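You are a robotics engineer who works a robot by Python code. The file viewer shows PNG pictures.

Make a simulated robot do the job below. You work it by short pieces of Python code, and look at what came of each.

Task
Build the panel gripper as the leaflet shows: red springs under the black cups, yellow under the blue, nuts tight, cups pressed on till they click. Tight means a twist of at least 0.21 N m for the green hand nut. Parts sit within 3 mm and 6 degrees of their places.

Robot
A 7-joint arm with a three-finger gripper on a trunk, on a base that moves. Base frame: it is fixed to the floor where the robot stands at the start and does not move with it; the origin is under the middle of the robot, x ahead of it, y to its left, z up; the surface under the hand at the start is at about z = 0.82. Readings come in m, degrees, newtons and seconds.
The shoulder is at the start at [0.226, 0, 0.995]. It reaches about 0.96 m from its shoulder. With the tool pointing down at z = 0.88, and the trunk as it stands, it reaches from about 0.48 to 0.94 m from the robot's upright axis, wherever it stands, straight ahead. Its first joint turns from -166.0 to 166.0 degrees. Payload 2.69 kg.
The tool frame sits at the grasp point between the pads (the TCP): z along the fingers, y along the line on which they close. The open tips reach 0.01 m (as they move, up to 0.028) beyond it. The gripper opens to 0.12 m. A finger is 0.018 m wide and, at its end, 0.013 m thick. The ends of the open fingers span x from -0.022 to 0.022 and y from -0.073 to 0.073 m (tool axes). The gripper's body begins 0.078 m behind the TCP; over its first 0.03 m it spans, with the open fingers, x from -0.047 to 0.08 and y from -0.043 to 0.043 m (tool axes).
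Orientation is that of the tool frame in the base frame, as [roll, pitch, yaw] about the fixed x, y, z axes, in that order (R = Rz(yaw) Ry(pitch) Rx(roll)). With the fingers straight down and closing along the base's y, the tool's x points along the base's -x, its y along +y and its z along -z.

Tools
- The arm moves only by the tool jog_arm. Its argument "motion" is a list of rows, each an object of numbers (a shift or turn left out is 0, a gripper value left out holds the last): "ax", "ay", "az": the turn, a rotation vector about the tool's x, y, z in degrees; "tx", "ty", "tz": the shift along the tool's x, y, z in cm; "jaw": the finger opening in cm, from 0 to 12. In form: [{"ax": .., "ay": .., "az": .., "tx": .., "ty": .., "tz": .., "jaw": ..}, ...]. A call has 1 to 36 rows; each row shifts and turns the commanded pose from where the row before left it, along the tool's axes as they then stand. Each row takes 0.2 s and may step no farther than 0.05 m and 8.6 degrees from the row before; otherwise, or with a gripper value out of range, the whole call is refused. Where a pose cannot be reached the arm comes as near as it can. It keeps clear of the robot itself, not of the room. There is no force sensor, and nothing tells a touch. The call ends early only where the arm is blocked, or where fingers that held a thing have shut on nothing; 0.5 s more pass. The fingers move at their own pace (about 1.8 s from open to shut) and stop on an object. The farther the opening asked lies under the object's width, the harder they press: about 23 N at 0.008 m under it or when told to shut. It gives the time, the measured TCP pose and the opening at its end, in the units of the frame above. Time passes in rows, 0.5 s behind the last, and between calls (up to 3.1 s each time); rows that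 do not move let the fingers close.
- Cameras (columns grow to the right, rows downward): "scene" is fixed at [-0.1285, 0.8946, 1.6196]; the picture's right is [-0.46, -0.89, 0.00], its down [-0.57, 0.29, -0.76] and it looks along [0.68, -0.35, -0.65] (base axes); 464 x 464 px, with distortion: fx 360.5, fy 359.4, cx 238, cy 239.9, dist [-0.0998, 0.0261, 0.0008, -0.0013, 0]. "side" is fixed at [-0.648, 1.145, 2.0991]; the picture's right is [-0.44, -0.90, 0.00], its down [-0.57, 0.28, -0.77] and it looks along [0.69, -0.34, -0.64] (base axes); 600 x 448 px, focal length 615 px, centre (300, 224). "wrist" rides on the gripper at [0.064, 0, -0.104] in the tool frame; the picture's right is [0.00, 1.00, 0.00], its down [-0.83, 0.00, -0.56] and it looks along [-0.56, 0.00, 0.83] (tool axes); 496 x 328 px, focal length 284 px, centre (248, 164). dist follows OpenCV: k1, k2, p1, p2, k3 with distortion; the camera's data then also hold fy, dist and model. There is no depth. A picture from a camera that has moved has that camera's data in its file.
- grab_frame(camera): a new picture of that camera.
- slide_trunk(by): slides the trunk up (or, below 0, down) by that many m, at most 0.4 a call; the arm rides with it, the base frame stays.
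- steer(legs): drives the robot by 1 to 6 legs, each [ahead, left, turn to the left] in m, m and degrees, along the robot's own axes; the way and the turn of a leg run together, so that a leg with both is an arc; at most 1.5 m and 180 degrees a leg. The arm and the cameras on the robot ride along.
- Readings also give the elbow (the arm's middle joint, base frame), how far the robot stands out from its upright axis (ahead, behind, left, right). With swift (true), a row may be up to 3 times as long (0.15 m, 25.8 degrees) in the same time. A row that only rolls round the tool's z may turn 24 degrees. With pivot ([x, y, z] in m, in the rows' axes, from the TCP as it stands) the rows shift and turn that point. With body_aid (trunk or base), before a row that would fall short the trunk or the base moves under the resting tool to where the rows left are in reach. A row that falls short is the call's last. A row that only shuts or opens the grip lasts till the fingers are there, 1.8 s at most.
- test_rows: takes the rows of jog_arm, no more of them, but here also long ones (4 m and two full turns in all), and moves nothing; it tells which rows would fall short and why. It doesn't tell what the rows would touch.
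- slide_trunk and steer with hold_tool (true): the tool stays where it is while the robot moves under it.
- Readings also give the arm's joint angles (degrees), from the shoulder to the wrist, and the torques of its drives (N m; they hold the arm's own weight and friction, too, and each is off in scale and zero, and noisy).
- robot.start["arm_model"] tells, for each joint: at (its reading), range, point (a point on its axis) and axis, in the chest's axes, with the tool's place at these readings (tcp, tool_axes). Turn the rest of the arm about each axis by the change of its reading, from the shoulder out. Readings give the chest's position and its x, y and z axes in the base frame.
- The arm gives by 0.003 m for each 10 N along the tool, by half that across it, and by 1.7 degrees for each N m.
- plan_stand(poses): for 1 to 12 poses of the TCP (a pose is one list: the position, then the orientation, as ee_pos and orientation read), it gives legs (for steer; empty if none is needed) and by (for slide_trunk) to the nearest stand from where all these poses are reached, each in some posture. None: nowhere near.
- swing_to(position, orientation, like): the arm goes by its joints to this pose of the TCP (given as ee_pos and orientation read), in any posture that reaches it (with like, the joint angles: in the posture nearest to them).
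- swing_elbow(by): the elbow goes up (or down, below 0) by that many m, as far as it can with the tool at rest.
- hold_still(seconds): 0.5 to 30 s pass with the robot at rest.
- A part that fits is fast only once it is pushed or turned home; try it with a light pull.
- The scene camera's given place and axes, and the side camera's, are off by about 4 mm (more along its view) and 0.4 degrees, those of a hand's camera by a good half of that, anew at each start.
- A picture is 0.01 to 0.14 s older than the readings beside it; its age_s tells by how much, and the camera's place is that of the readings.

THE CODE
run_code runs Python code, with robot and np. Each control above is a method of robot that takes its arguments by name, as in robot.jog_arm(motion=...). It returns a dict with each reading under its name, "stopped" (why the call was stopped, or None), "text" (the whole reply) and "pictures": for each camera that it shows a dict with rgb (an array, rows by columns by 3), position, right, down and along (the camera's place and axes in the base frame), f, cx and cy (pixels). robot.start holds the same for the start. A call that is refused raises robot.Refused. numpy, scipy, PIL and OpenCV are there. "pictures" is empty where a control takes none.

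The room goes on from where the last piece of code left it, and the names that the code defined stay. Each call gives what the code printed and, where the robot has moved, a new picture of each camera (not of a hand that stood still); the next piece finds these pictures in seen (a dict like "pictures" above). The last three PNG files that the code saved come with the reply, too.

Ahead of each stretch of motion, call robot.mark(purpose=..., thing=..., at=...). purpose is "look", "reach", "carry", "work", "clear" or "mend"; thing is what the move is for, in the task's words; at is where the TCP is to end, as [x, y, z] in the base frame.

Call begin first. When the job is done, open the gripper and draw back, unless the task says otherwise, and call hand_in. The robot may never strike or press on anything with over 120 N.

Request:
begin()

```text
The code runs in /workdir/runs/start0.
clock: 0.0
ee_pos: [0.3307, 0.3715, 1.1486]
orientation: [-179.9, 0.1, 179.9]
opening: 0.12
joint angles: [-14.6, 123.6, -57.1, 92.8, -50.6, 115.2, -53.3]
joint torques: [-0.46, 13.27, 7.74, -4.5, -0.07, -0.18, -0.12]
elbow: [0.4965, 0.1003, 1.209]
trunk travel left (down, up): [-0.572, 0.041]
robot x, y, heading: [-0.0028, 0.0012, 0.0]
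stands out: [0.575, 0.306, 0.453, 0.306]
chest position: [0.1266, 0.0004, 0.995]
chest axes: [[1.0, 0.0, 0.0], [0.0, 1.0, 0.0], [0.0, 0.0, 1.0]]
at 0 s; pictures: scene, wrist, side
```

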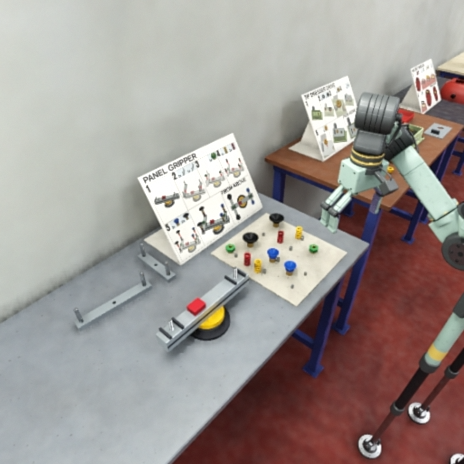

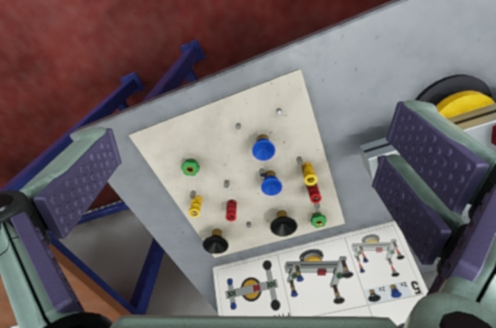

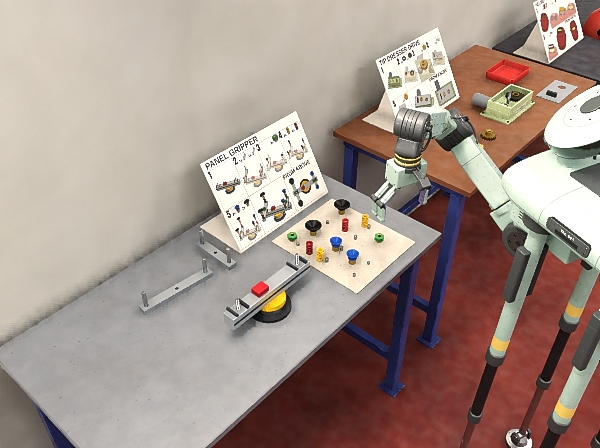

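```python
import cv2, os
from PIL import Image
print(robot.start.keys())
print(robot.start['arm_model'])
P=robot.start['pictures']
for k,v in P.items():
    print(k,{a:(b if a!='rgb' else b.shape) for a,b in v.items()})
def crop(img,x0,y0,x1,y1,s,name):
    im=Image.fromarray(img[y0:y1,x0:x1]).resize(((x1-x0)*s,(y1-y0)*s),Image.LANCZOS); im.save(name)
crop(P['side']['rgb'],190,100,340,260,7,'a.png')
crop(P['scene']['rgb'],130,125,280,275,7,'b.png')
crop(P['wrist']['rgb'],200,215,440,328,5,'c.png')
```

```text
dict_keys(['stopped', 'text', 'clock', 'ee_pos', 'orientation', 'opening', 'joint angles', 'joint torques', 'elbow', 'trunk travel left (down, up)', 'robot x, y, heading', 'stands out', 'chest position', 'chest axes', 'pictures', 'arm_model'])
{'at': [-14.56, 123.56, -57.06, 92.84, -50.6, 115.16, -53.28], 'range': [[-164.0, 164.0], [-66.0, 124.0], [-147.0, 147.0], [2.0, 147.0], [-164.0, 164.0], [-115.0, 115.0], [-172.0, 172.0]], 'point': [[0.1, 0.0, 0.1], [0.1, 0.0, 0.0], [0.1871, 0.0226, 0.0597], [0.3727, 0.1014, 0.215], [0.3379, 0.1937, 0.2842], [0.2054, 0.3713, 0.3883], [0.2054, 0.3713, 0.3183]], 'axis': [[0.0, 0.0, -1.0], [0.2514, -0.9679, 0.0], [0.8066, 0.2095, 0.5528], [-0.3123, -0.6429, 0.6994], [-0.5412, 0.7255, 0.4252], [-0.8016, -0.5979, 0.0], [0.0, 0.0, -1.0]], 'slides': [False, False, False, False, False, False, False], 'tcp': [0.2054, 0.3713, 0.1529], 'tool_axes': [[-1.0, 0.0001, 0.0], [0.0001, 1.0, 0.0], [0.0, 0.0, -1.0]]}
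scene {'position': array([-0.1285,  0.8946,  1.6196]), 'right': array([-0.4555, -0.8903,  0.    ]), 'down': array([-0.5745,  0.2939, -0.7639]), 'along': array([ 0.6801, -0.3479, -0.6453]), 'f': 360.5, 'cx': 238.0, 'cy': 239.9, 'fy': 359.4, 'dist': array([-0.0998,  0.0261,  0.0008, -0.0013,  0.    ]), 'model': 'radial', 'age_s': 0.098, 'rgb': (464, 464, 3)}
wrist {'position': array([0.2665, 0.371 , 1.2518]), 'right': array([-5.4e-03,  1.0e+00,  2.0e-04]), 'down': array([0.8311, 0.0044, 0.5561]), 'along': array([ 0.5561,  0.0032, -0.8311]), 'f': 284.2, 'cx': 248.0, 'cy': 164.0, 'age_s': 0.107, 'rgb': (328, 496, 3)}
side {'position': array([-0.648 ,  1.145 ,  2.0991]), 'right': array([-0.4445, -0.8958,  0.    ]), 'down': array([-0.5707,  0.2832, -0.7708]), 'along': array([ 0.6904, -0.3426, -0.6371]), 'f': 615.4, 'cx': 300.0, 'cy': 224.0, 'age_s': 0.102, 'rgb': (448, 600, 3)}
at 0 s; pictures: a.png, b.png, c.png
```

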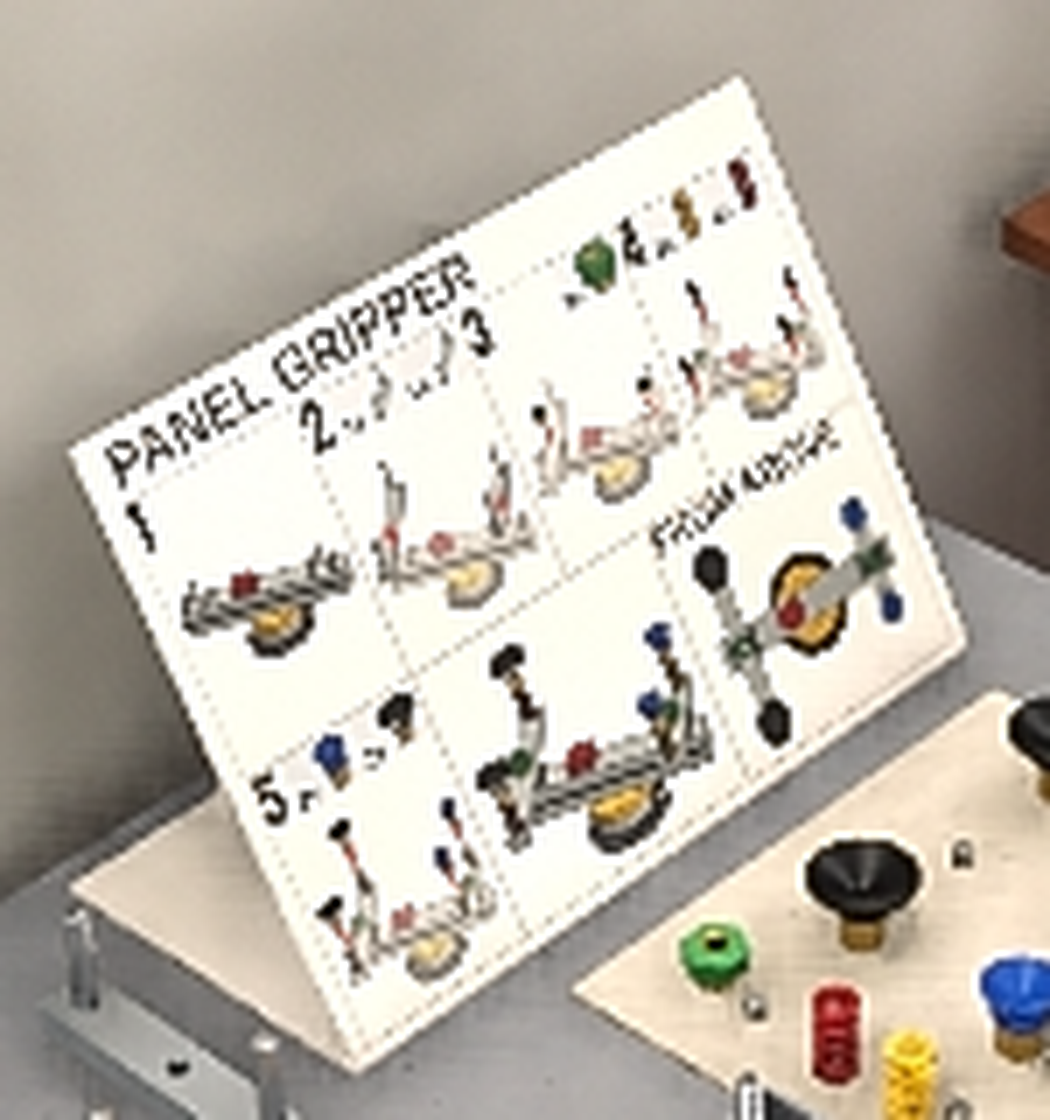

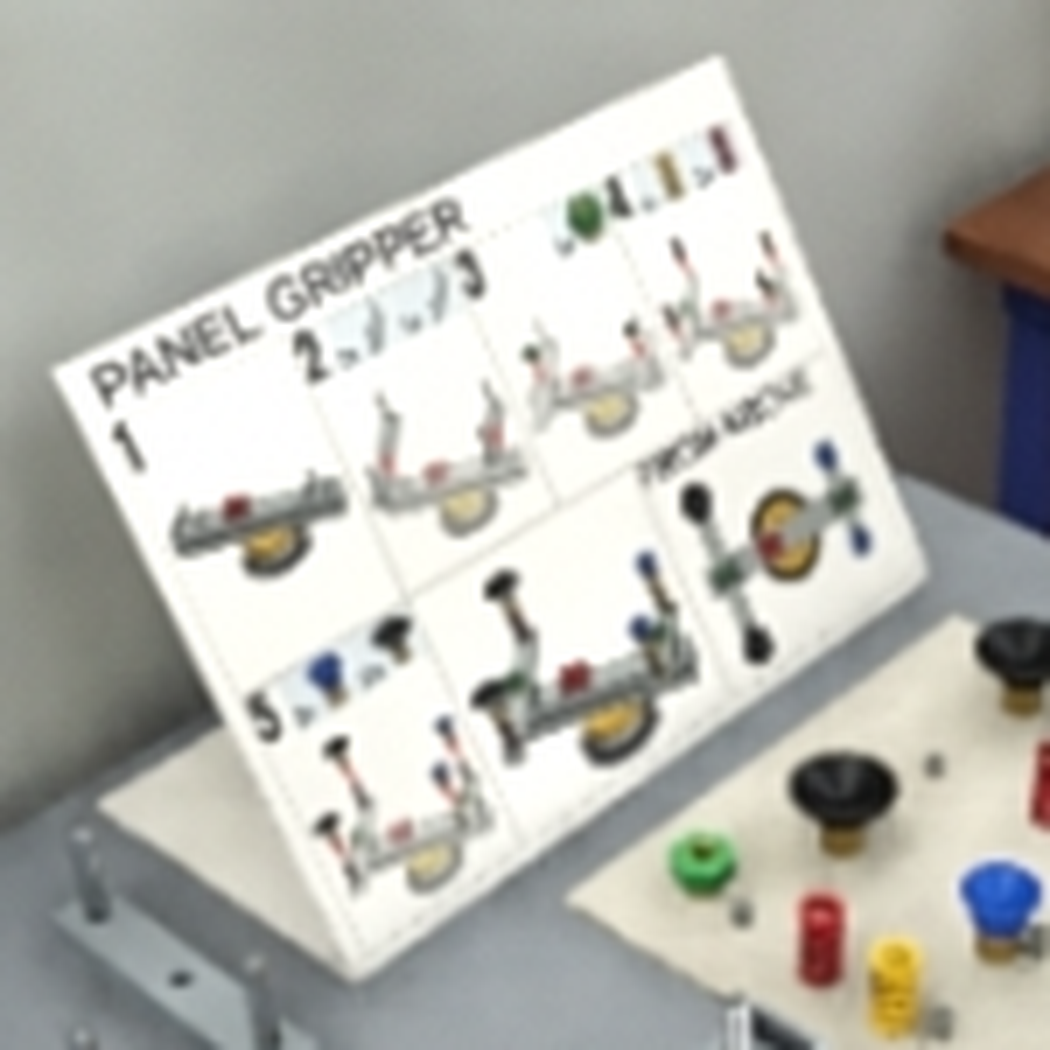

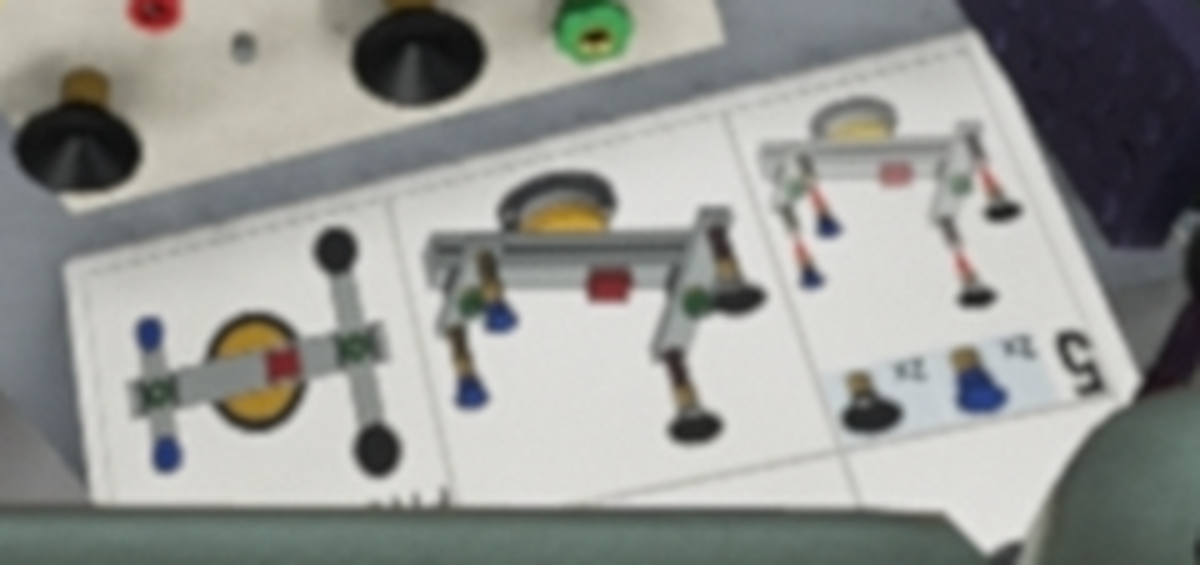

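```python
def avg(cam,n=8):
    fr=[robot.grab_frame(camera=cam)['pictures'][cam] for i in range(n)]
    d=dict(fr[-1]); d['rgb']=np.clip(np.mean([f['rgb'].astype(float) for f in fr],0)+.5,0,255).astype(np.uint8); return d
S0=avg('scene');D0=avg('side');W0=avg('wrist')
crop(S0['rgb'],65,235,265,360,6,'a.png')
crop(D0['rgb'],130,215,330,340,6,'b.png')
crop(W0['rgb'],160,90,350,265,6,'c.png')
print(robot.grab_frame(camera='wrist')['text'])
```

```text
taken
at 0 s; pictures: a.png, b.png, c.png
```

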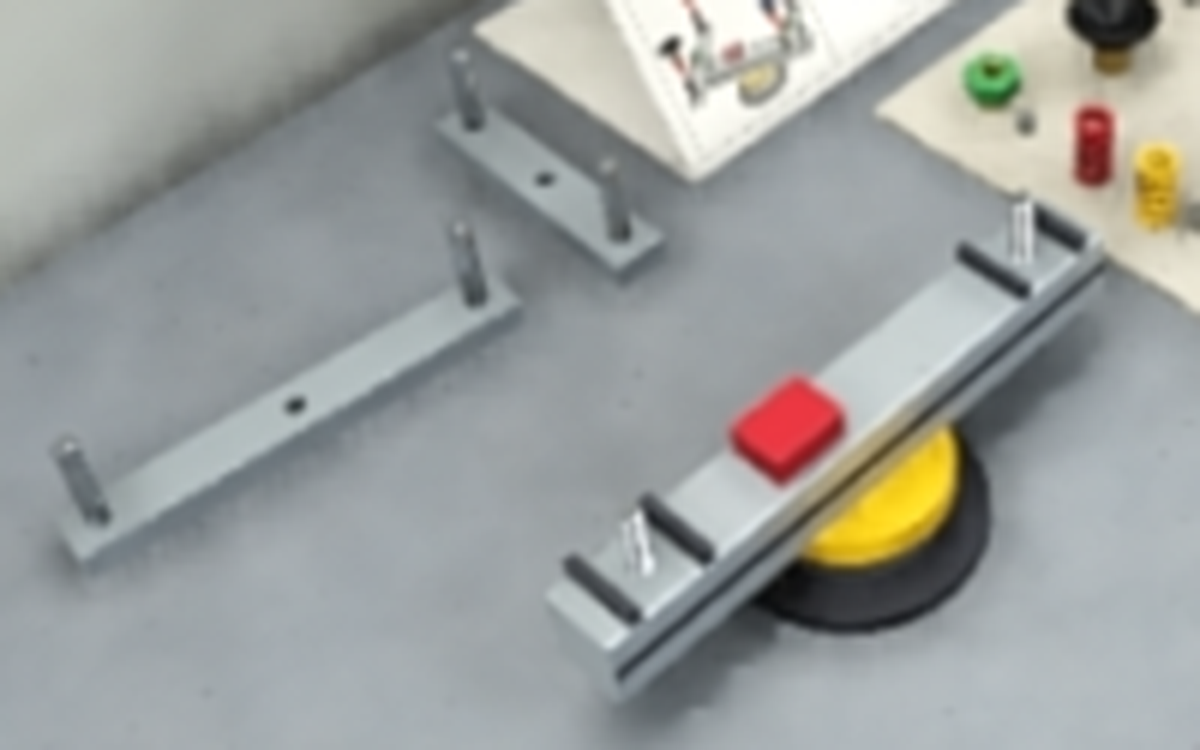

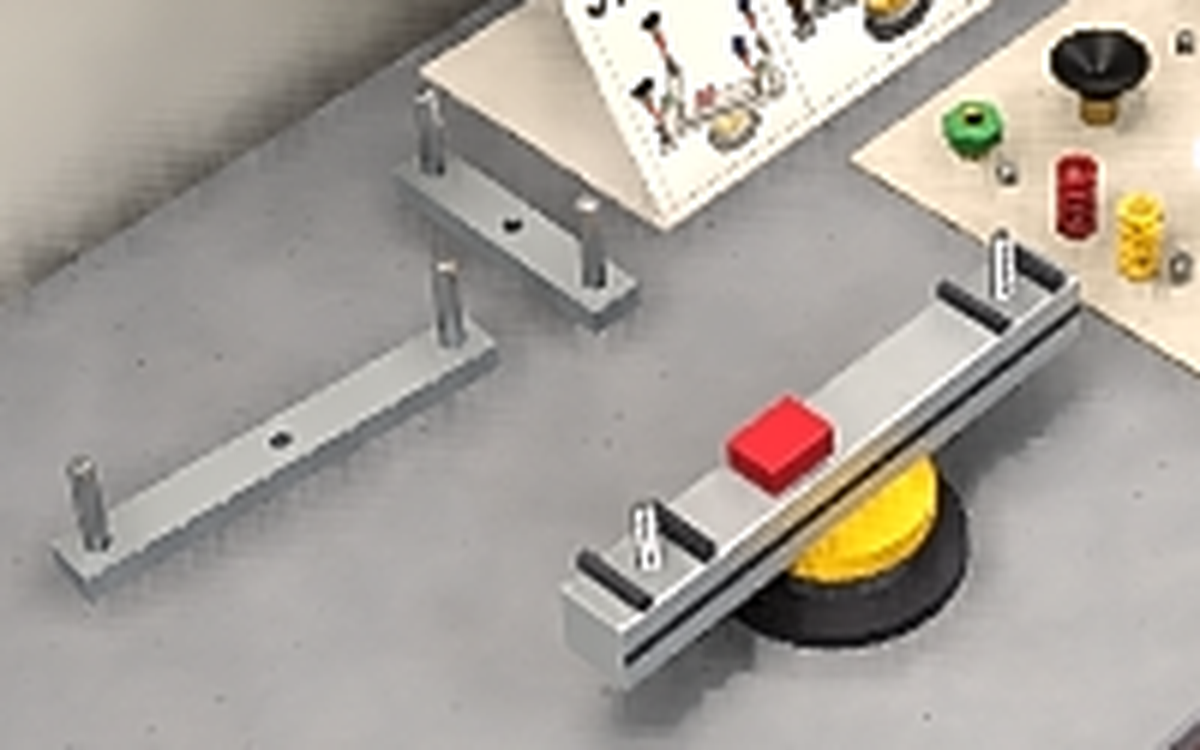

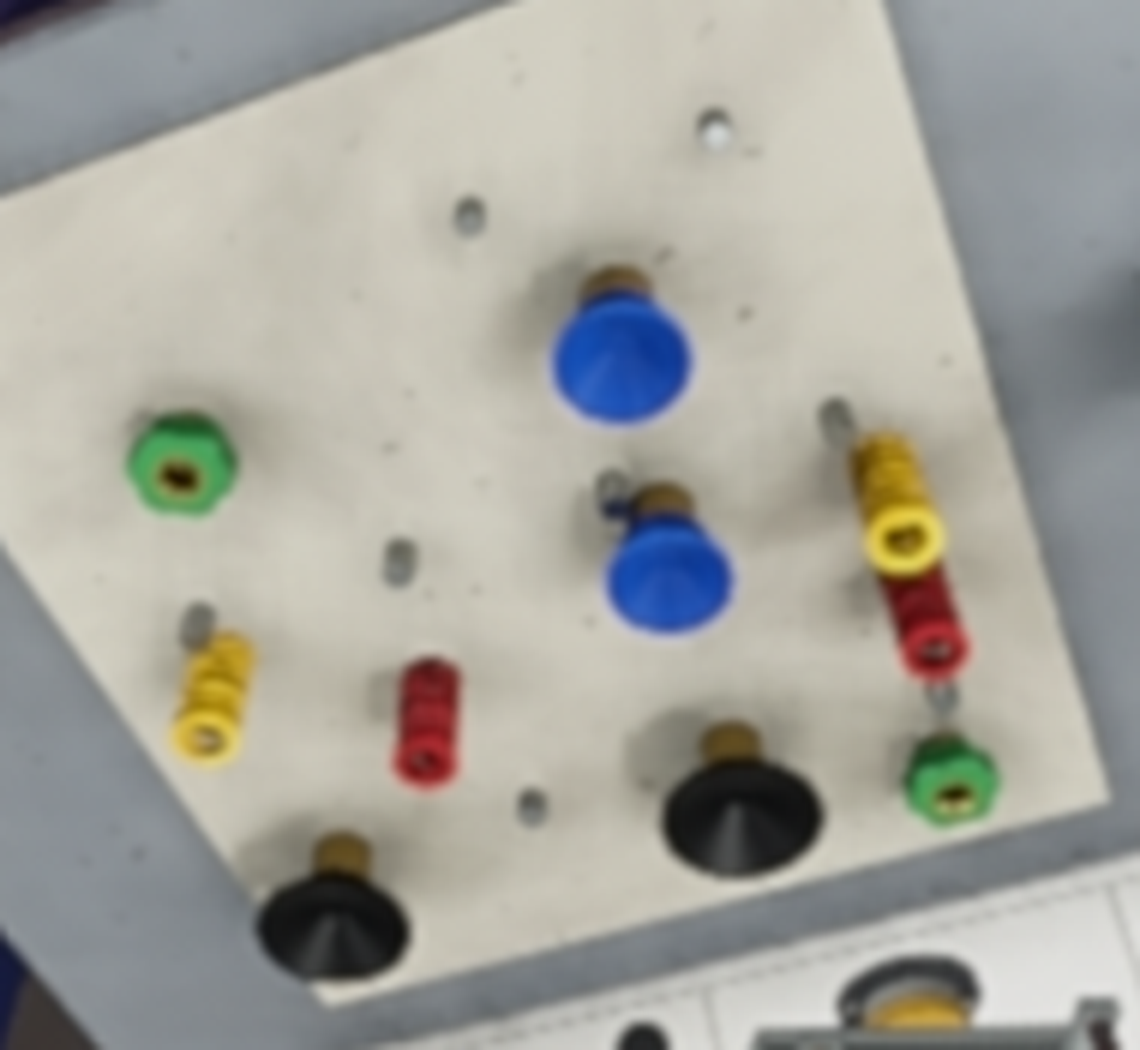

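```python
from scipy.spatial.transform import Rotation as Rot
from scipy.optimize import least_squares
np.set_printoptions(precision=4,suppress=True,linewidth=160)
def camR(c):
    M=np.array([c['right'],c['down'],c['along']],float).T
    U,_,V=np.linalg.svd(M); return U@V
def Kof(c): return np.array([[c['f'],0,c['cx']],[0,c.get('fy',c['f']),c['cy']],[0,0,1.]])
def proj(c,X):
    X=np.atleast_2d(np.array(X,float)); q=(X-c['position'])@camR(c)
    d=np.array(c.get('dist',np.zeros(5)),float)
    uv,_=cv2.projectPoints(q,np.zeros(3),np.zeros(3),Kof(c),d)
    return uv.reshape(-1,2).squeeze()
def ray(c,uv):
    d=np.array(c.get('dist',np.zeros(5)),float)
    p=cv2.undistortPoints(np.array([[uv]],float),Kof(c),d).ravel()
    r=camR(c)@np.array([p[0],p[1],1.]); return r/np.linalg.norm(r)
def onz(c,uv,z):
    r=ray(c,uv); return c['position']+r*(z-c['position'][2])/r[2]
def tri(obs):
    A=np.zeros((3,3));b=np.zeros(3)
    for c,uv in obs:
        r=ray(c,uv);M=np.eye(3)-np.outer(r,r);A+=M;b+=M@c['position']
    X=np.linalg.solve(A,b)
    return X,[np.round(proj(c,X)-uv,1) for c,uv in obs]
def gcrop(img,x0,y0,x1,y1,s,name,step=10,pts=None):
    # pixel coordinate convention: pixel i covers i..i+1 (centre i+.5)
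    im=np.array(Image.fromarray(img[y0:y1,x0:x1]).resize(((x1-x0)*s,(y1-y0)*s),Image.BICUBIC))
    im=np.ascontiguousarray(im)
    for x in range((x0//step+1)*step,x1,step):
        cv2.line(im,((x-x0)*s,0),((x-x0)*s,8),(255,0,255),1); cv2.putText(im,str(x),((x-x0)*s-12,20),0,.4,(255,0,255),1)
    for y in range((y0//step+1)*step,y1,step):
        cv2.line(im,(0,(y-y0)*s),(8,(y-y0)*s),(255,0,255),1); cv2.putText(im,str(y),(10,(y-y0)*s+4),0,.4,(255,0,255),1)
    if pts is not None:
        for p in np.atleast_2d(pts):
            cv2.circle(im,(int(round((p[0]-x0)*s)),int(round((p[1]-y0)*s))),2,(0,255,255),-1)
    Image.fromarray(im).save(name)
gcrop(S0['rgb'],205,200,355,315,8,'a.png')
gcrop(D0['rgb'],265,185,420,300,8,'b.png')
gcrop(W0['rgb'],120,60,496,270,3,'c.png',20)
```

```text
at 0 s; pictures: a.png, b.png, c.png
```

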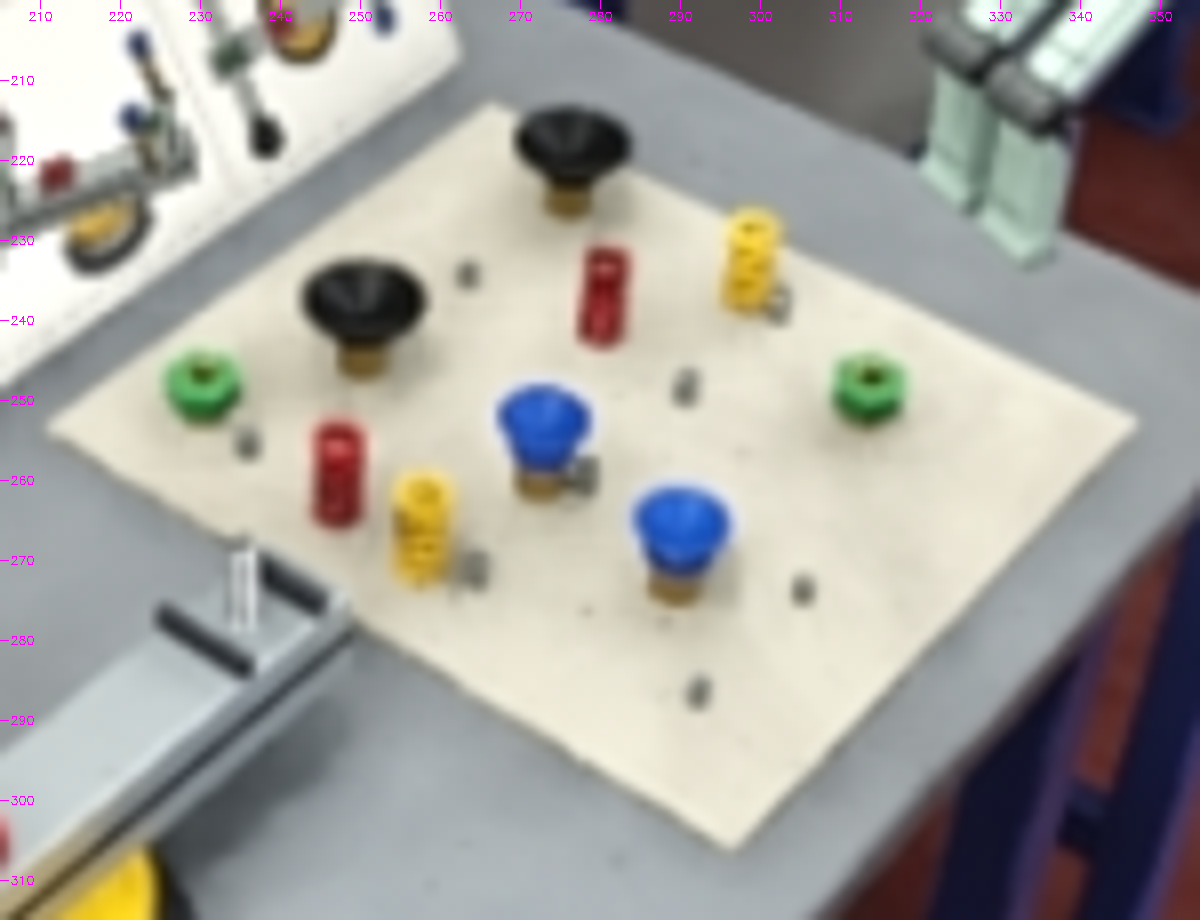

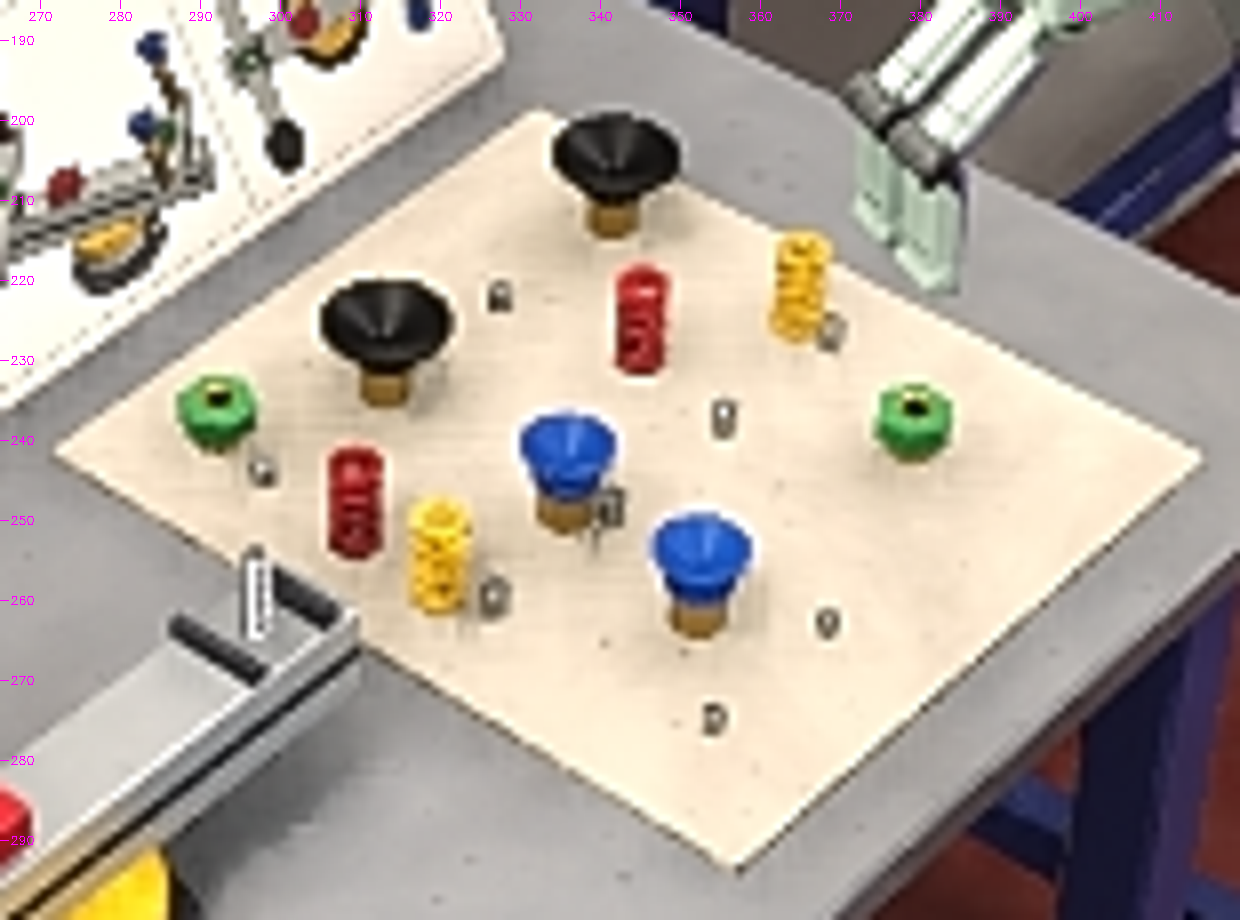

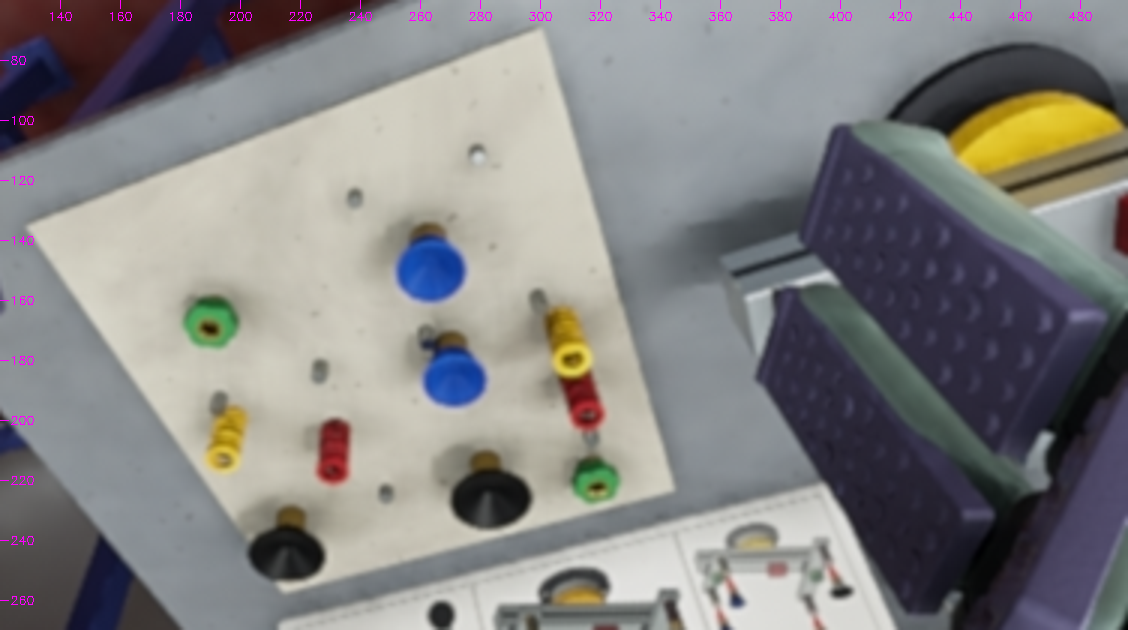

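```python
s=lambda x,y:(205+x/8,200+y/8); d=lambda x,y:(265+x/8,185+y/8); w=lambda x,y:(120+x/3,60+y/3); w6=lambda x,y:(160+x/6,90+y/6)
F={
'm1':(s(46,428),d(53,452),w(675,490)),
'm2':(s(732,852),d(736,870),w(542,26)),
'm3':(s(1139,421),d(1204,457),w(25,229)),
'm4':(s(492,101),d(537,108),w(284,594)),
'nutA':(s(203,373),d(217,396),w6(955,795)),
'nutB':(s(870,375),d(915,405),w6(178,477)),
'blk1':(s(364,298),d(387,320),w6(742,820)),
'blk2':(s(573,142),d(617,153),w6(333,930)),
'blu1':(s(544,416),d(568,442),w6(670,582)),
'blu2':(s(682,520),d(702,547),w6(622,362)),
'red1':(s(339,438),d(356,462),w6(934,650)),
'red2':(s(607,262),d(643,280),w6(424,762)),
'yel1':(s(424,491),d(440,514),w6(905,540)),
'yel2':(s(754,226),d(803,247),w6(205,738)),
'beamc':(s(352,603),d(359,618),w(742,298)),
}
for k,v in F.items():
    X,e=tri(list(zip((S0,D0,W0),v))); print(k,X,e)
```

```text
m1 [0.6962 0.5763 0.8235] [array([-0.8, -1.2]), array([ 0.4, -0. ]), array([-0.2, -2.1])]
m2 [0.3819 0.4498 0.8199] [array([-1., -1.]), array([0.5, 0.5]), array([-0.2, -1.3])]
m3 [0.4993 0.1648 0.8144] [array([-1.2, -0.9]), array([0.9, 0.2]), array([-0.1, -1.6])]
m4 [0.8066 0.2983 0.8259] [array([-0.6, -0.8]), array([ 0.6, -0.4]), array([ 0.4, -2. ])]
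nutA [0.6743 0.5147 0.8451] [array([-0.8, -1. ]), array([0.5, 0.2]), array([-0.1, -1.5])]
nutB [0.5503 0.2705 0.8423] [array([-0.9, -0.8]), array([0.7, 0.2]), array([ 0. , -1.1])]
blk1 [0.6701 0.4423 0.8605] [array([-0.7, -0.9]), array([0.5, 0.1]), array([-0. , -1.6])]
blk2 [0.7233 0.3079 0.8606] [array([-0.7, -0.9]), array([0.6, 0.1]), array([ 0.3, -1.6])]
blu1 [0.574  0.414  0.8601] [array([-0.8, -0.9]), array([0.5, 0.3]), array([-0.1, -1.3])]
blu2 [0.5006 0.3973 0.8587] [array([-0.8, -0.9]), array([0.5, 0.3]), array([-0.1, -1.2])]
red1 [0.5968 0.4934 0.863 ] [array([-0.8, -1. ]), array([0.5, 0.3]), array([-0.1, -1.3])]
red2 [0.6441 0.3407 0.8619] [array([-0.8, -1.1]), array([0.6, 0.4]), array([ 0.1, -1.5])]
yel1 [0.5553 0.4793 0.8639] [array([-0.8, -1.1]), array([0.5, 0.3]), array([-0.1, -1.4])]
yel2 [0.633  0.2737 0.8637] [array([-0.7, -0.8]), array([0.6, 0.1]), array([ 0.2, -1.3])]
beamc [0.4895 0.5478 0.8962] [array([-1.3, -1.4]), array([ 0.4, -0.1]), array([-0.6, -3.2])]
at 0 s; pictures: none, as the robot has not moved
```

```python
gcrop(S0['rgb'],65,235,185,340,10,'a.png')
gcrop(S0['rgb'],145,260,260,360,10,'b.png')
gcrop(D0['rgb'],215,245,320,340,11,'c.png')
```

```text
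at 0 s; pictures: a.png, b.png, c.png
```

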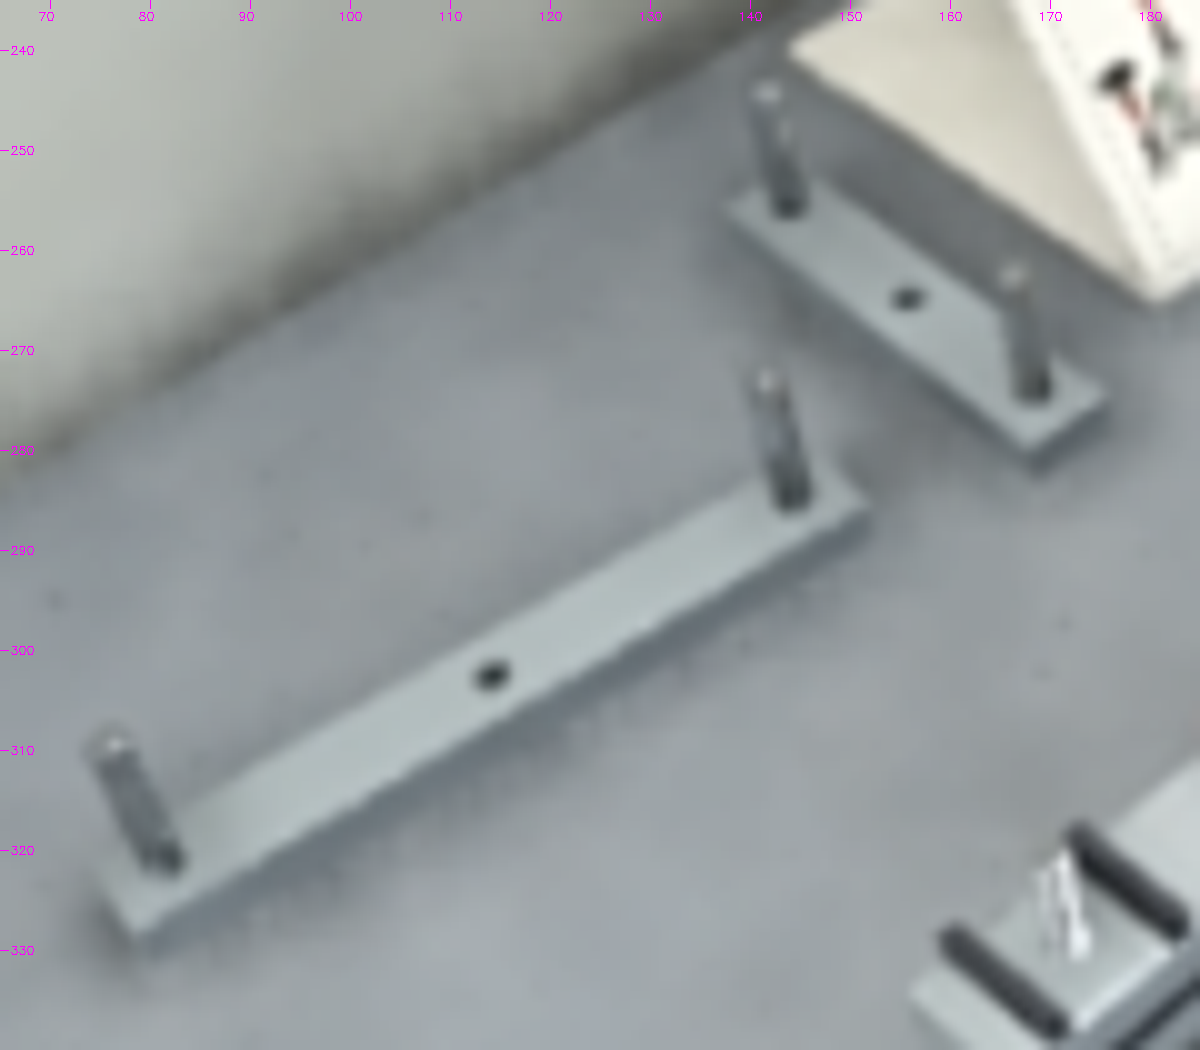

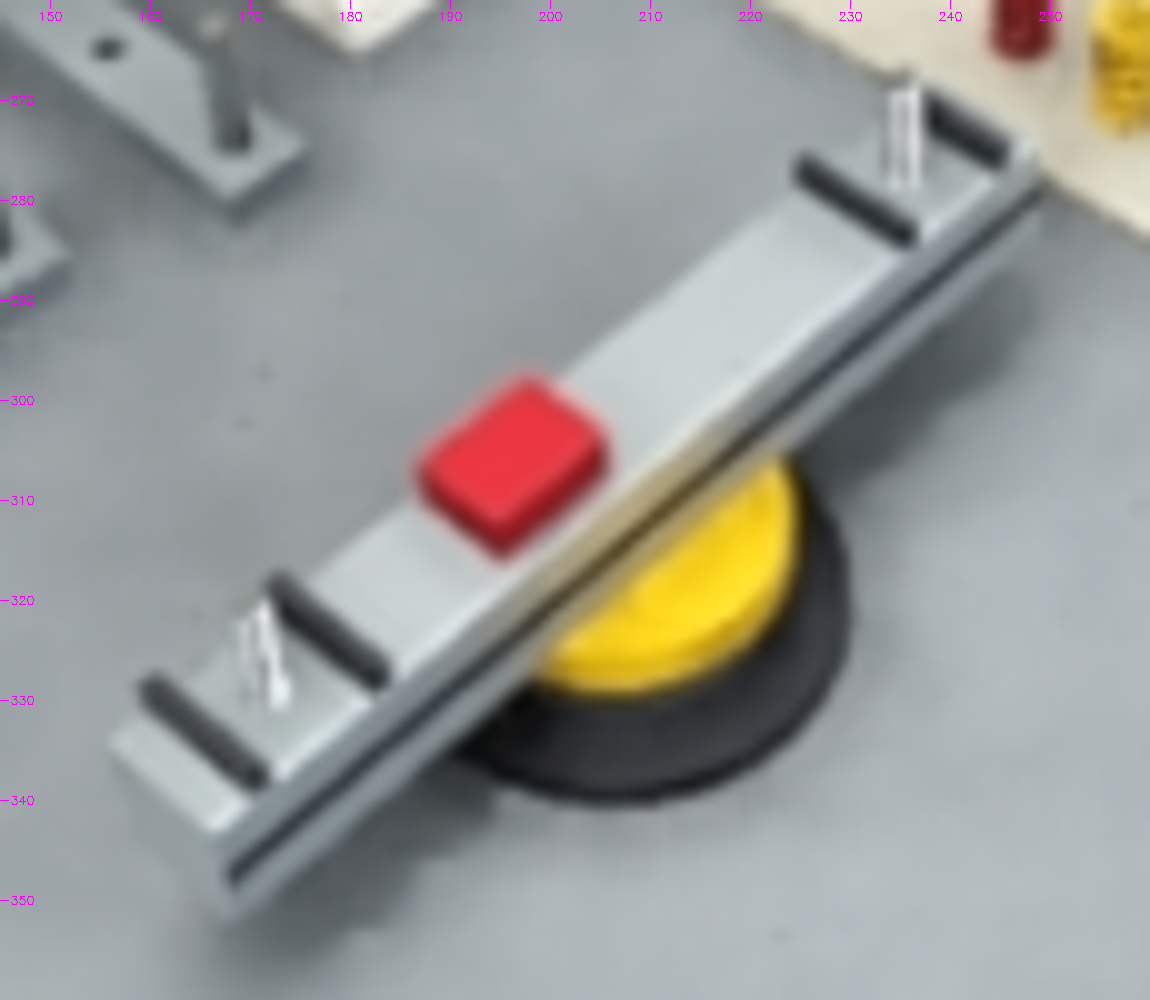

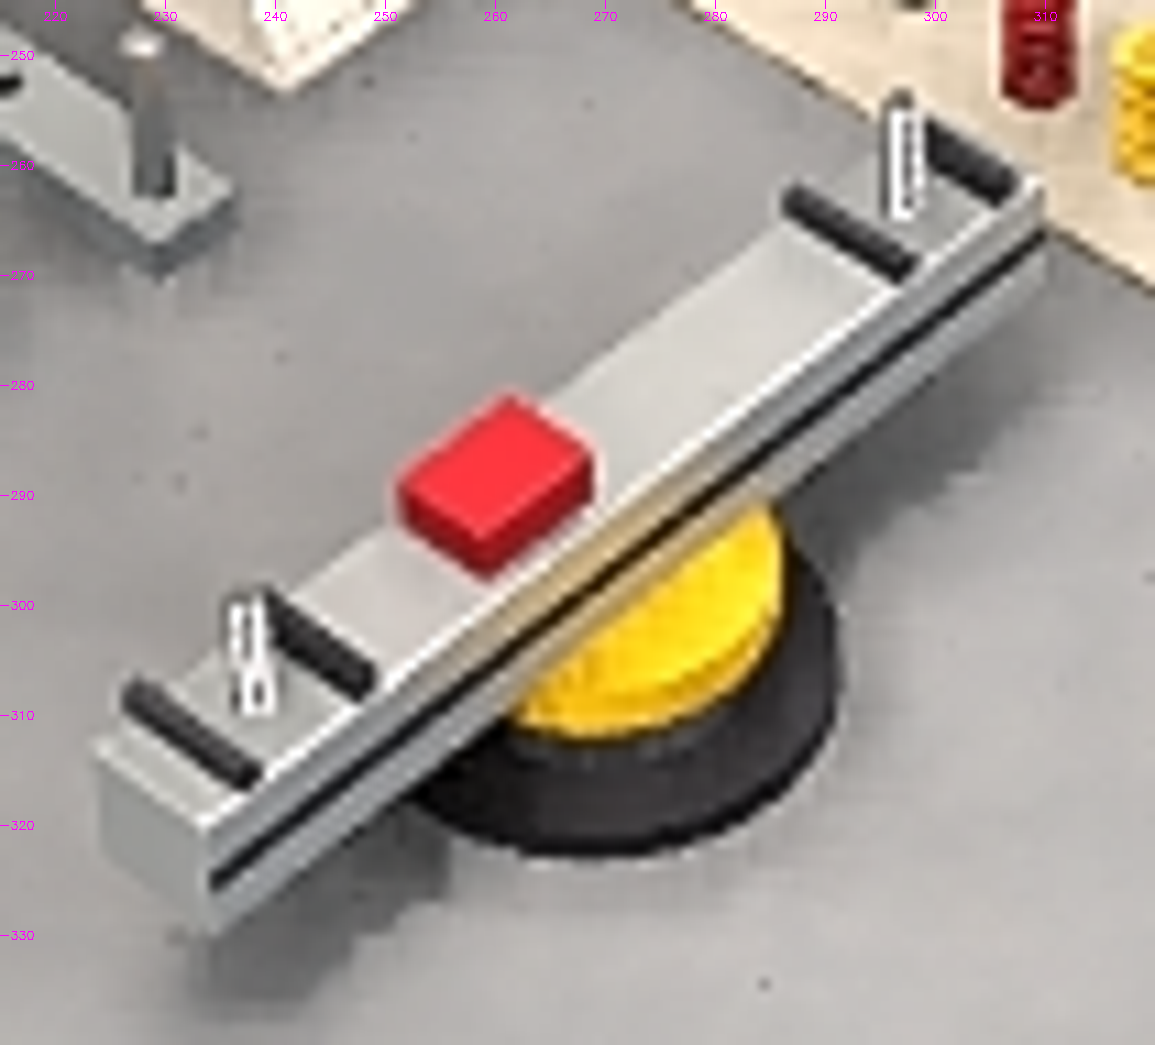

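```python
a=lambda x,y:(65+x/10-.8,235+y/10-.9); b=lambda x,y:(145+x/10-.8,260+y/10-.9)
for n,uv,z in [('Lhole',a(492,675),.83),('Lpin1',a(162,860),.83),('Lpin2',a(792,497),.83),('Lc1',a(137,933),.83),('Lc2',a(872,503),.83),('Lc0',a(95,875),.83),
 ('Shole',a(908,298),.83),('Spin1',a(788,205),.83),('Spin2',a(1033,390),.83),('Sc1',a(725,207),.83),('Sc2',a(1030,450),.83),('Sc3',a(1110,395),.83),
 ('studL',b(278,693),.896),('studS',b(903,178),.896),('bc1',b(110,740),.896),('bc2',b(215,832),.896),('bc3',b(1036,157),.896),
 ('leaf1',a(1155,303),.82),('leaf2',a(788,48),.82),('wall1',a(0,480),.82),('wall2',a(790,20),.82),
 ('edge1',(369,246),.82),('edge2',(172,463),.82),('ltop1',(138,178),1.03),('ltop2',(233,133),1.03)]:
    print(n,onz(S0,uv,z))
print(tri([(S0,(137,177)),(D0,(199.5,164.5))]),tri([(S0,(232.3,132)),(D0,(296,110.5))]))
for z in (.86,.87,.875,.88): print(z,onz(S0,a(113,745),z),onz(S0,a(767,380),z),onz(S0,a(767,92),z),onz(S0,a(1012,273),z))
for z in (.92,.93,.935,.94): print(z,onz(S0,b(250,608),z),onz(S0,b(903,80),z))
```

```text
Lhole [0.622  0.9097 0.83  ]
Lpin1 [0.5966 1.007  0.83  ]
Lpin2 [0.651  0.8129 0.83  ]
Lc1 [0.5745 1.0172 0.83  ]
Lc2 [0.6378 0.7921 0.83  ]
Lc0 [0.5996 1.0248 0.83  ]
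Shole [0.7182 0.756  0.83  ]
Spin1 [0.7784 0.7781 0.83  ]
Spin2 [0.6612 0.7337 0.83  ]
Sc1 [0.7868 0.7969 0.83  ]
Sc2 [0.6373 0.7427 0.83  ]
Sc3 [0.6484 0.7132 0.83  ]
studL [0.4101 0.7987 0.896 ]
studS [0.4965 0.5858 0.896 ]
bc1 [0.4151 0.8395 0.896 ]
bc2 [0.379  0.8253 0.896 ]
bc3 [0.4868 0.5491 0.896 ]
leaf1 [0.6908 0.6842 0.82  ]
leaf2 [0.8692 0.7544 0.82  ]
wall1 [0.7783 1.0314 0.82  ]
wall2 [0.8839 0.7496 0.82  ]
edge1 [0.4816 0.0795 0.82  ]
edge2 [0.1497 0.902  0.82  ]
ltop1 [0.916  0.7223 1.03  ]
ltop2 [1.0891 0.2938 1.03  ]
(array([0.8405, 0.7376, 1.0762]), [array([-0.1,  0.2]), array([ 0.1, -0.2])]) (array([0.9977, 0.3425, 1.0789]), [array([-0.2, -0. ]), array([0.2, 0. ])])
0.86 [0.6151 1.0088 0.86  ] [0.6711 0.8095 0.86  ] [0.8005 0.7737 0.86  ] [0.6822 0.7293 0.86  ]
0.87 [0.6053 1.0073 0.87  ] [0.6606 0.8106 0.87  ] [0.7883 0.7753 0.87  ] [0.6715 0.7315 0.87  ]
0.875 [0.6004 1.0065 0.875 ] [0.6553 0.8112 0.875 ] [0.7822 0.7761 0.875 ] [0.6662 0.7326 0.875 ]
0.88 [0.5955 1.0058 0.88  ] [0.65   0.8118 0.88  ] [0.7761 0.7769 0.88  ] [0.6609 0.7337 0.88  ]
0.92 [0.4188 0.7996 0.92  ] [0.5093 0.5792 0.92  ]
0.93 [0.4109 0.8009 0.93  ] [0.5002 0.5837 0.93  ]
0.935 [0.407  0.8016 0.935 ] [0.4956 0.5859 0.935 ]
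0.94 [0.4031 0.8023 0.94  ] [0.491  0.5882 0.94  ]
at 0 s; pictures: none, as the robot has not moved
```

```python
AM=robot.start['arm_model']
q0=np.array(AM['at']);PT=np.array(AM['point']);AX=np.array(AM['axis']);AX/=np.linalg.norm(AX,axis=1)[:,None];RG=np.array(AM['range'])
def fk(q,full=False):
    R=np.eye(3);t=np.zeros(3);pts=[];axs=[]
    for i in range(7):
        pts.append(R@PT[i]+t);axs.append(R@AX[i])
        Ri=Rot.from_rotvec(AX[i]*np.radians(q[i]-q0[i])).as_matrix()
        ti=PT[i]-Ri@PT[i]
        t=R@ti+t;R=R@Ri
    p=R@np.array(AM['tcp'])+t;Rt=R@np.array(AM['tool_axes']).T
    return (p,Rt,np.array(pts),np.array(axs)) if full else (p,Rt)
def Rdown(yaw): return Rot.from_euler('xyz',[180,0,yaw],degrees=True).as_matrix()
def ik(p,R,qs):
    def f(q):
        pp,RR=fk(q); return np.r_[(pp-p)*1000,Rot.from_matrix(RR@R.T).as_rotvec()*300,(q-qs)*.002]
    r=least_squares(f,np.clip(qs,RG[:,0]+1,RG[:,1]-1),bounds=(RG[:,0],RG[:,1])); return r.x,np.linalg.norm(r.fun[:6])
TH=np.radians(22);U=np.array([np.cos(TH),np.sin(TH),0]);V=np.array([-np.sin(TH),np.cos(TH),0]);Z=np.array([0,0,1.])
def uvz(u,v,z): return u*U+v*V+z*Z
def touv(p): return np.array([p@U,p@V,p[2]])
poses=[(.917,.61,.85,285.6),(.917,.61,.97,285.6),(.949,.432,.85,202),(.949,.432,.98,202),(.68,.587,.94,202),(.68,.357,.94,202),(.58,.587,1.02,202),(.617,.357,1.02,202),(.786,.0145,.86,202),(.611,.045,.86,202),(.613,.181,1.02,202),(.818,.225,.86,202)]
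print(robot.plan_stand(poses=[list(uvz(*p[:3]))+[180,0,p[3]-360] for p in poses])['text'])
for su,sv in [(0.06,.3),(0.1,.32),(0.12,.35)]:
    print(su,sv)
    for p in poses:
        q,e=ik(np.array([p[0]-su-.1294,p[1]-sv,p[2]-1.03]),Rdown(p[3]-22),np.array([0,130,0,90,0,60,0.]))
        print('  ',p,q.round(0),round(e,1),fk(q,True)[2][3].round(2))
```

```text
legs: [[0.075, 0.45, 0.0]]
by: 0.0
0.06 0.3
   (0.917, 0.61, 0.85, 285.6) [   9.  103. -100.   84.  -90.   77. -172.] 138.3 [ 0.45 -0.02  0.08]
   (0.917, 0.61, 0.97, 285.6) [-36. 105.  92.  20.  83. 103. 113.] 0.0 [0.4  0.18 0.09]
   (0.949, 0.432, 0.85, 202) [  15.   99.  -97.   53.  -79.   90. -142.] 0.0 [ 0.45 -0.06  0.05]
   (0.949, 0.432, 0.98, 202) [  10.  107.  -90.   42.  -78.  102. -147.] 0.0 [ 0.45 -0.03  0.1 ]
   (0.68, 0.587, 0.94, 202) [ 18. 111. -85. 102. -68.  90. -95.] 0.0 [ 0.43 -0.07  0.13]
   (0.68, 0.357, 0.94, 202) [  55.  106.  -76.  120.  -69.   94. -112.] 0.0 [ 0.32 -0.26  0.11]
   (0.58, 0.587, 1.02, 202) [ 18. 114. -71. 111. -60.  98. -81.] 0.0 [ 0.42 -0.07  0.16]
   (0.617, 0.357, 1.02, 202) [ 50.  96. -54. 124. -63. 115. -98.] 0.0 [ 0.35 -0.25  0.06]
   (0.786, 0.0145, 0.86, 202) [-13. 104.  96.  86.  75.  85. 109.] 0.0 [0.45 0.04 0.09]
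   (0.611, 0.045, 0.86, 202) [-23. 112.  92. 121.  72.  77.  85.] 0.0 [0.42 0.1  0.13]
   (0.613, 0.181, 1.02, 202) [-42. 100.  58. 122.  63. 111.  92.] 0.0 [0.38 0.21 0.08]
   (0.818, 0.225, 0.86, 202) [-40. 105.  95.  95.  75.  84. 126.] 0.0 [0.39 0.2  0.09]
0.1 0.32
   (0.917, 0.61, 0.85, 285.6) [  12.  102.  -96.   89.  -90.   81. -172.] 117.8 [ 0.45 -0.04  0.07]
   (0.917, 0.61, 0.97, 285.6) [-53. 107.  91.  52.  75. 100.  97.] 0.0 [0.33 0.25 0.11]
   (0.949, 0.432, 0.85, 202) [  24.  101.  -97.   69.  -77.   88. -136.] 0.0 [ 0.44 -0.11  0.06]
   (0.949, 0.432, 0.98, 202) [  22.  108.  -88.   61.  -75.  100. -139.] 0.0 [ 0.43 -0.09  0.11]
   (0.68, 0.587, 0.94, 202) [ 22. 112. -82. 111. -67.  89. -90.] 0.0 [ 0.42 -0.09  0.14]
   (0.68, 0.357, 0.94, 202) [  61.  103.  -71.  128.  -68.   97. -110.] 0.0 [ 0.3  -0.29  0.09]
   (0.58, 0.587, 1.02, 202) [ 20. 114. -66. 118. -58.  98. -75.] 0.0 [ 0.41 -0.08  0.16]
   (0.617, 0.357, 1.02, 202) [ 55.  95. -51. 130. -58. 115. -96.] 0.0 [ 0.33 -0.28  0.06]
   (0.786, 0.0145, 0.86, 202) [-12. 106.  96.  91.  75.  84. 102.] 0.0 [0.45 0.04 0.09]
   (0.611, 0.045, 0.86, 202) [-19. 113.  92. 124.  71.  76.  78.] 0.0 [0.42 0.08 0.14]
   (0.613, 0.181, 1.02, 202) [-37.  99.  55. 126.  60. 112.  82.] 0.0 [0.4  0.19 0.08]
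   (0.818, 0.225, 0.86, 202) [-41. 107.  94. 103.  74.  82. 119.] 0.0 [0.38 0.2  0.1 ]
0.12 0.35
   (0.917, 0.61, 0.85, 285.6) [  17.  101.  -94.   94.  -90.   83. -172.] 109.6 [ 0.45 -0.07  0.07]
   (0.917, 0.61, 0.97, 285.6) [-58. 109.  90.  64.  73.  98.  89.] 0.0 [0.31 0.27 0.12]
   (0.949, 0.432, 0.85, 202) [  31.  102.  -97.   77.  -77.   86. -135.] 0.0 [ 0.42 -0.15  0.07]
   (0.949, 0.432, 0.98, 202) [  29.  108.  -86.   69.  -74.  100. -137.] 0.0 [ 0.42 -0.13  0.12]
   (0.68, 0.587, 0.94, 202) [ 28. 112. -80. 118. -66.  88. -88.] 0.0 [ 0.41 -0.12  0.14]
   (0.68, 0.357, 0.94, 202) [  66.   99.  -68.  131.  -69.  101. -111.] 0.0 [ 0.27 -0.31  0.07]
   (0.58, 0.587, 1.02, 202) [ 24. 111. -61. 124. -56. 100. -72.] 0.0 [ 0.41 -0.11  0.15]
   (0.617, 0.357, 1.02, 202) [ 62.  95. -48. 133. -55. 115. -99.] 0.0 [ 0.29 -0.3   0.05]
   (0.786, 0.0145, 0.86, 202) [ -8. 106.  96.  91.  74.  84.  99.] 0.0 [0.45 0.01 0.09]
   (0.611, 0.045, 0.86, 202) [-13. 113.  92. 123.  71.  76.  73.] 0.0 [0.43 0.04 0.14]
   (0.613, 0.181, 1.02, 202) [-33. 102.  56. 127.  58. 108.  78.] 0.0 [0.41 0.17 0.1 ]
   (0.818, 0.225, 0.86, 202) [-39. 108.  94. 106.  74.  82. 114.] 0.0 [0.39 0.19 0.11]
at 0 s; pictures: scene, wrist, side
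```

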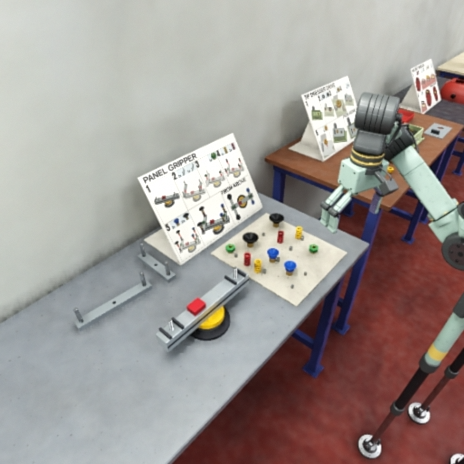

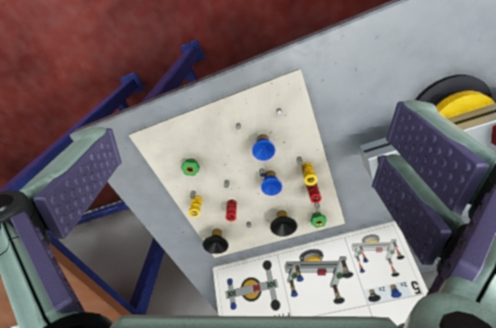

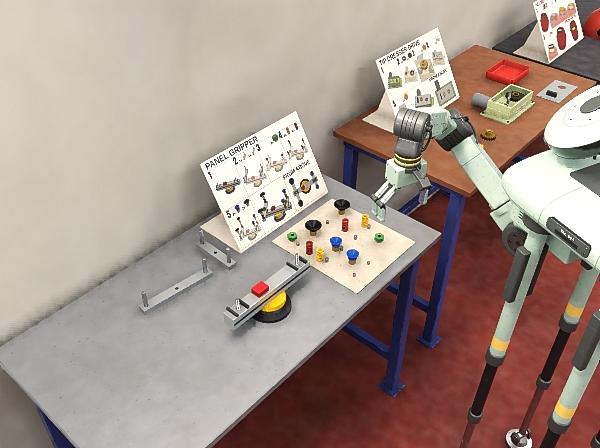

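```python
LOG=[]
def show(r):
    LOG.append({k:v for k,v in r.items() if k!='pictures'})
    print('t',r['clock'],'stopped',r['stopped'],'pos',r['ee_pos'],'ori',r['orientation'],'open',r['opening'])
    print('  q',r['joint angles'],'tau',r['joint torques'],'elbow',r['elbow'],'base',r['robot x, y, heading'],'chest',r['chest position'])
robot.mark(purpose='reach',thing='long cross bar',at=list(uvz(.433,.71,1.149)))
r=robot.steer(legs=[[0.034,0.353,22]]);show(r);print(r['text'])
```

```text
t 3.3 stopped None pos [0.1386, 0.8074, 1.148] ori [-180.0, -0.1, -158.2] open 0.12
  q [-14.6, 123.6, -57.1, 92.8, -50.6, 115.2, -53.3] tau [-0.09, 12.74, 8.16, -4.21, -0.13, -0.23, -0.07] elbow [0.3924, 0.6196, 1.2084] base [-0.0317, 0.3348, 21.8] chest [0.0858, 0.3874, 0.9955]
clock: 3.3
ee_pos: [0.1386, 0.8074, 1.148]
orientation: [-180.0, -0.1, -158.2]
opening: 0.12
joint angles: [-14.6, 123.6, -57.1, 92.8, -50.6, 115.2, -53.3]
joint torques: [-0.09, 12.74, 8.16, -4.21, -0.13, -0.23, -0.07]
elbow: [0.3924, 0.6196, 1.2084]
trunk travel left (down, up): [-0.572, 0.041]
robot x, y, heading: [-0.0317, 0.3348, 21.8]
stands out: [0.574, 0.306, 0.453, 0.306]
chest position: [0.0858, 0.3874, 0.9955]
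chest axes: [[0.9285, 0.3714, 0.0002], [-0.3714, 0.9285, 0.0001], [-0.0001, -0.0002, 1.0]]
at 3 s; pictures: scene, wrist, side
```

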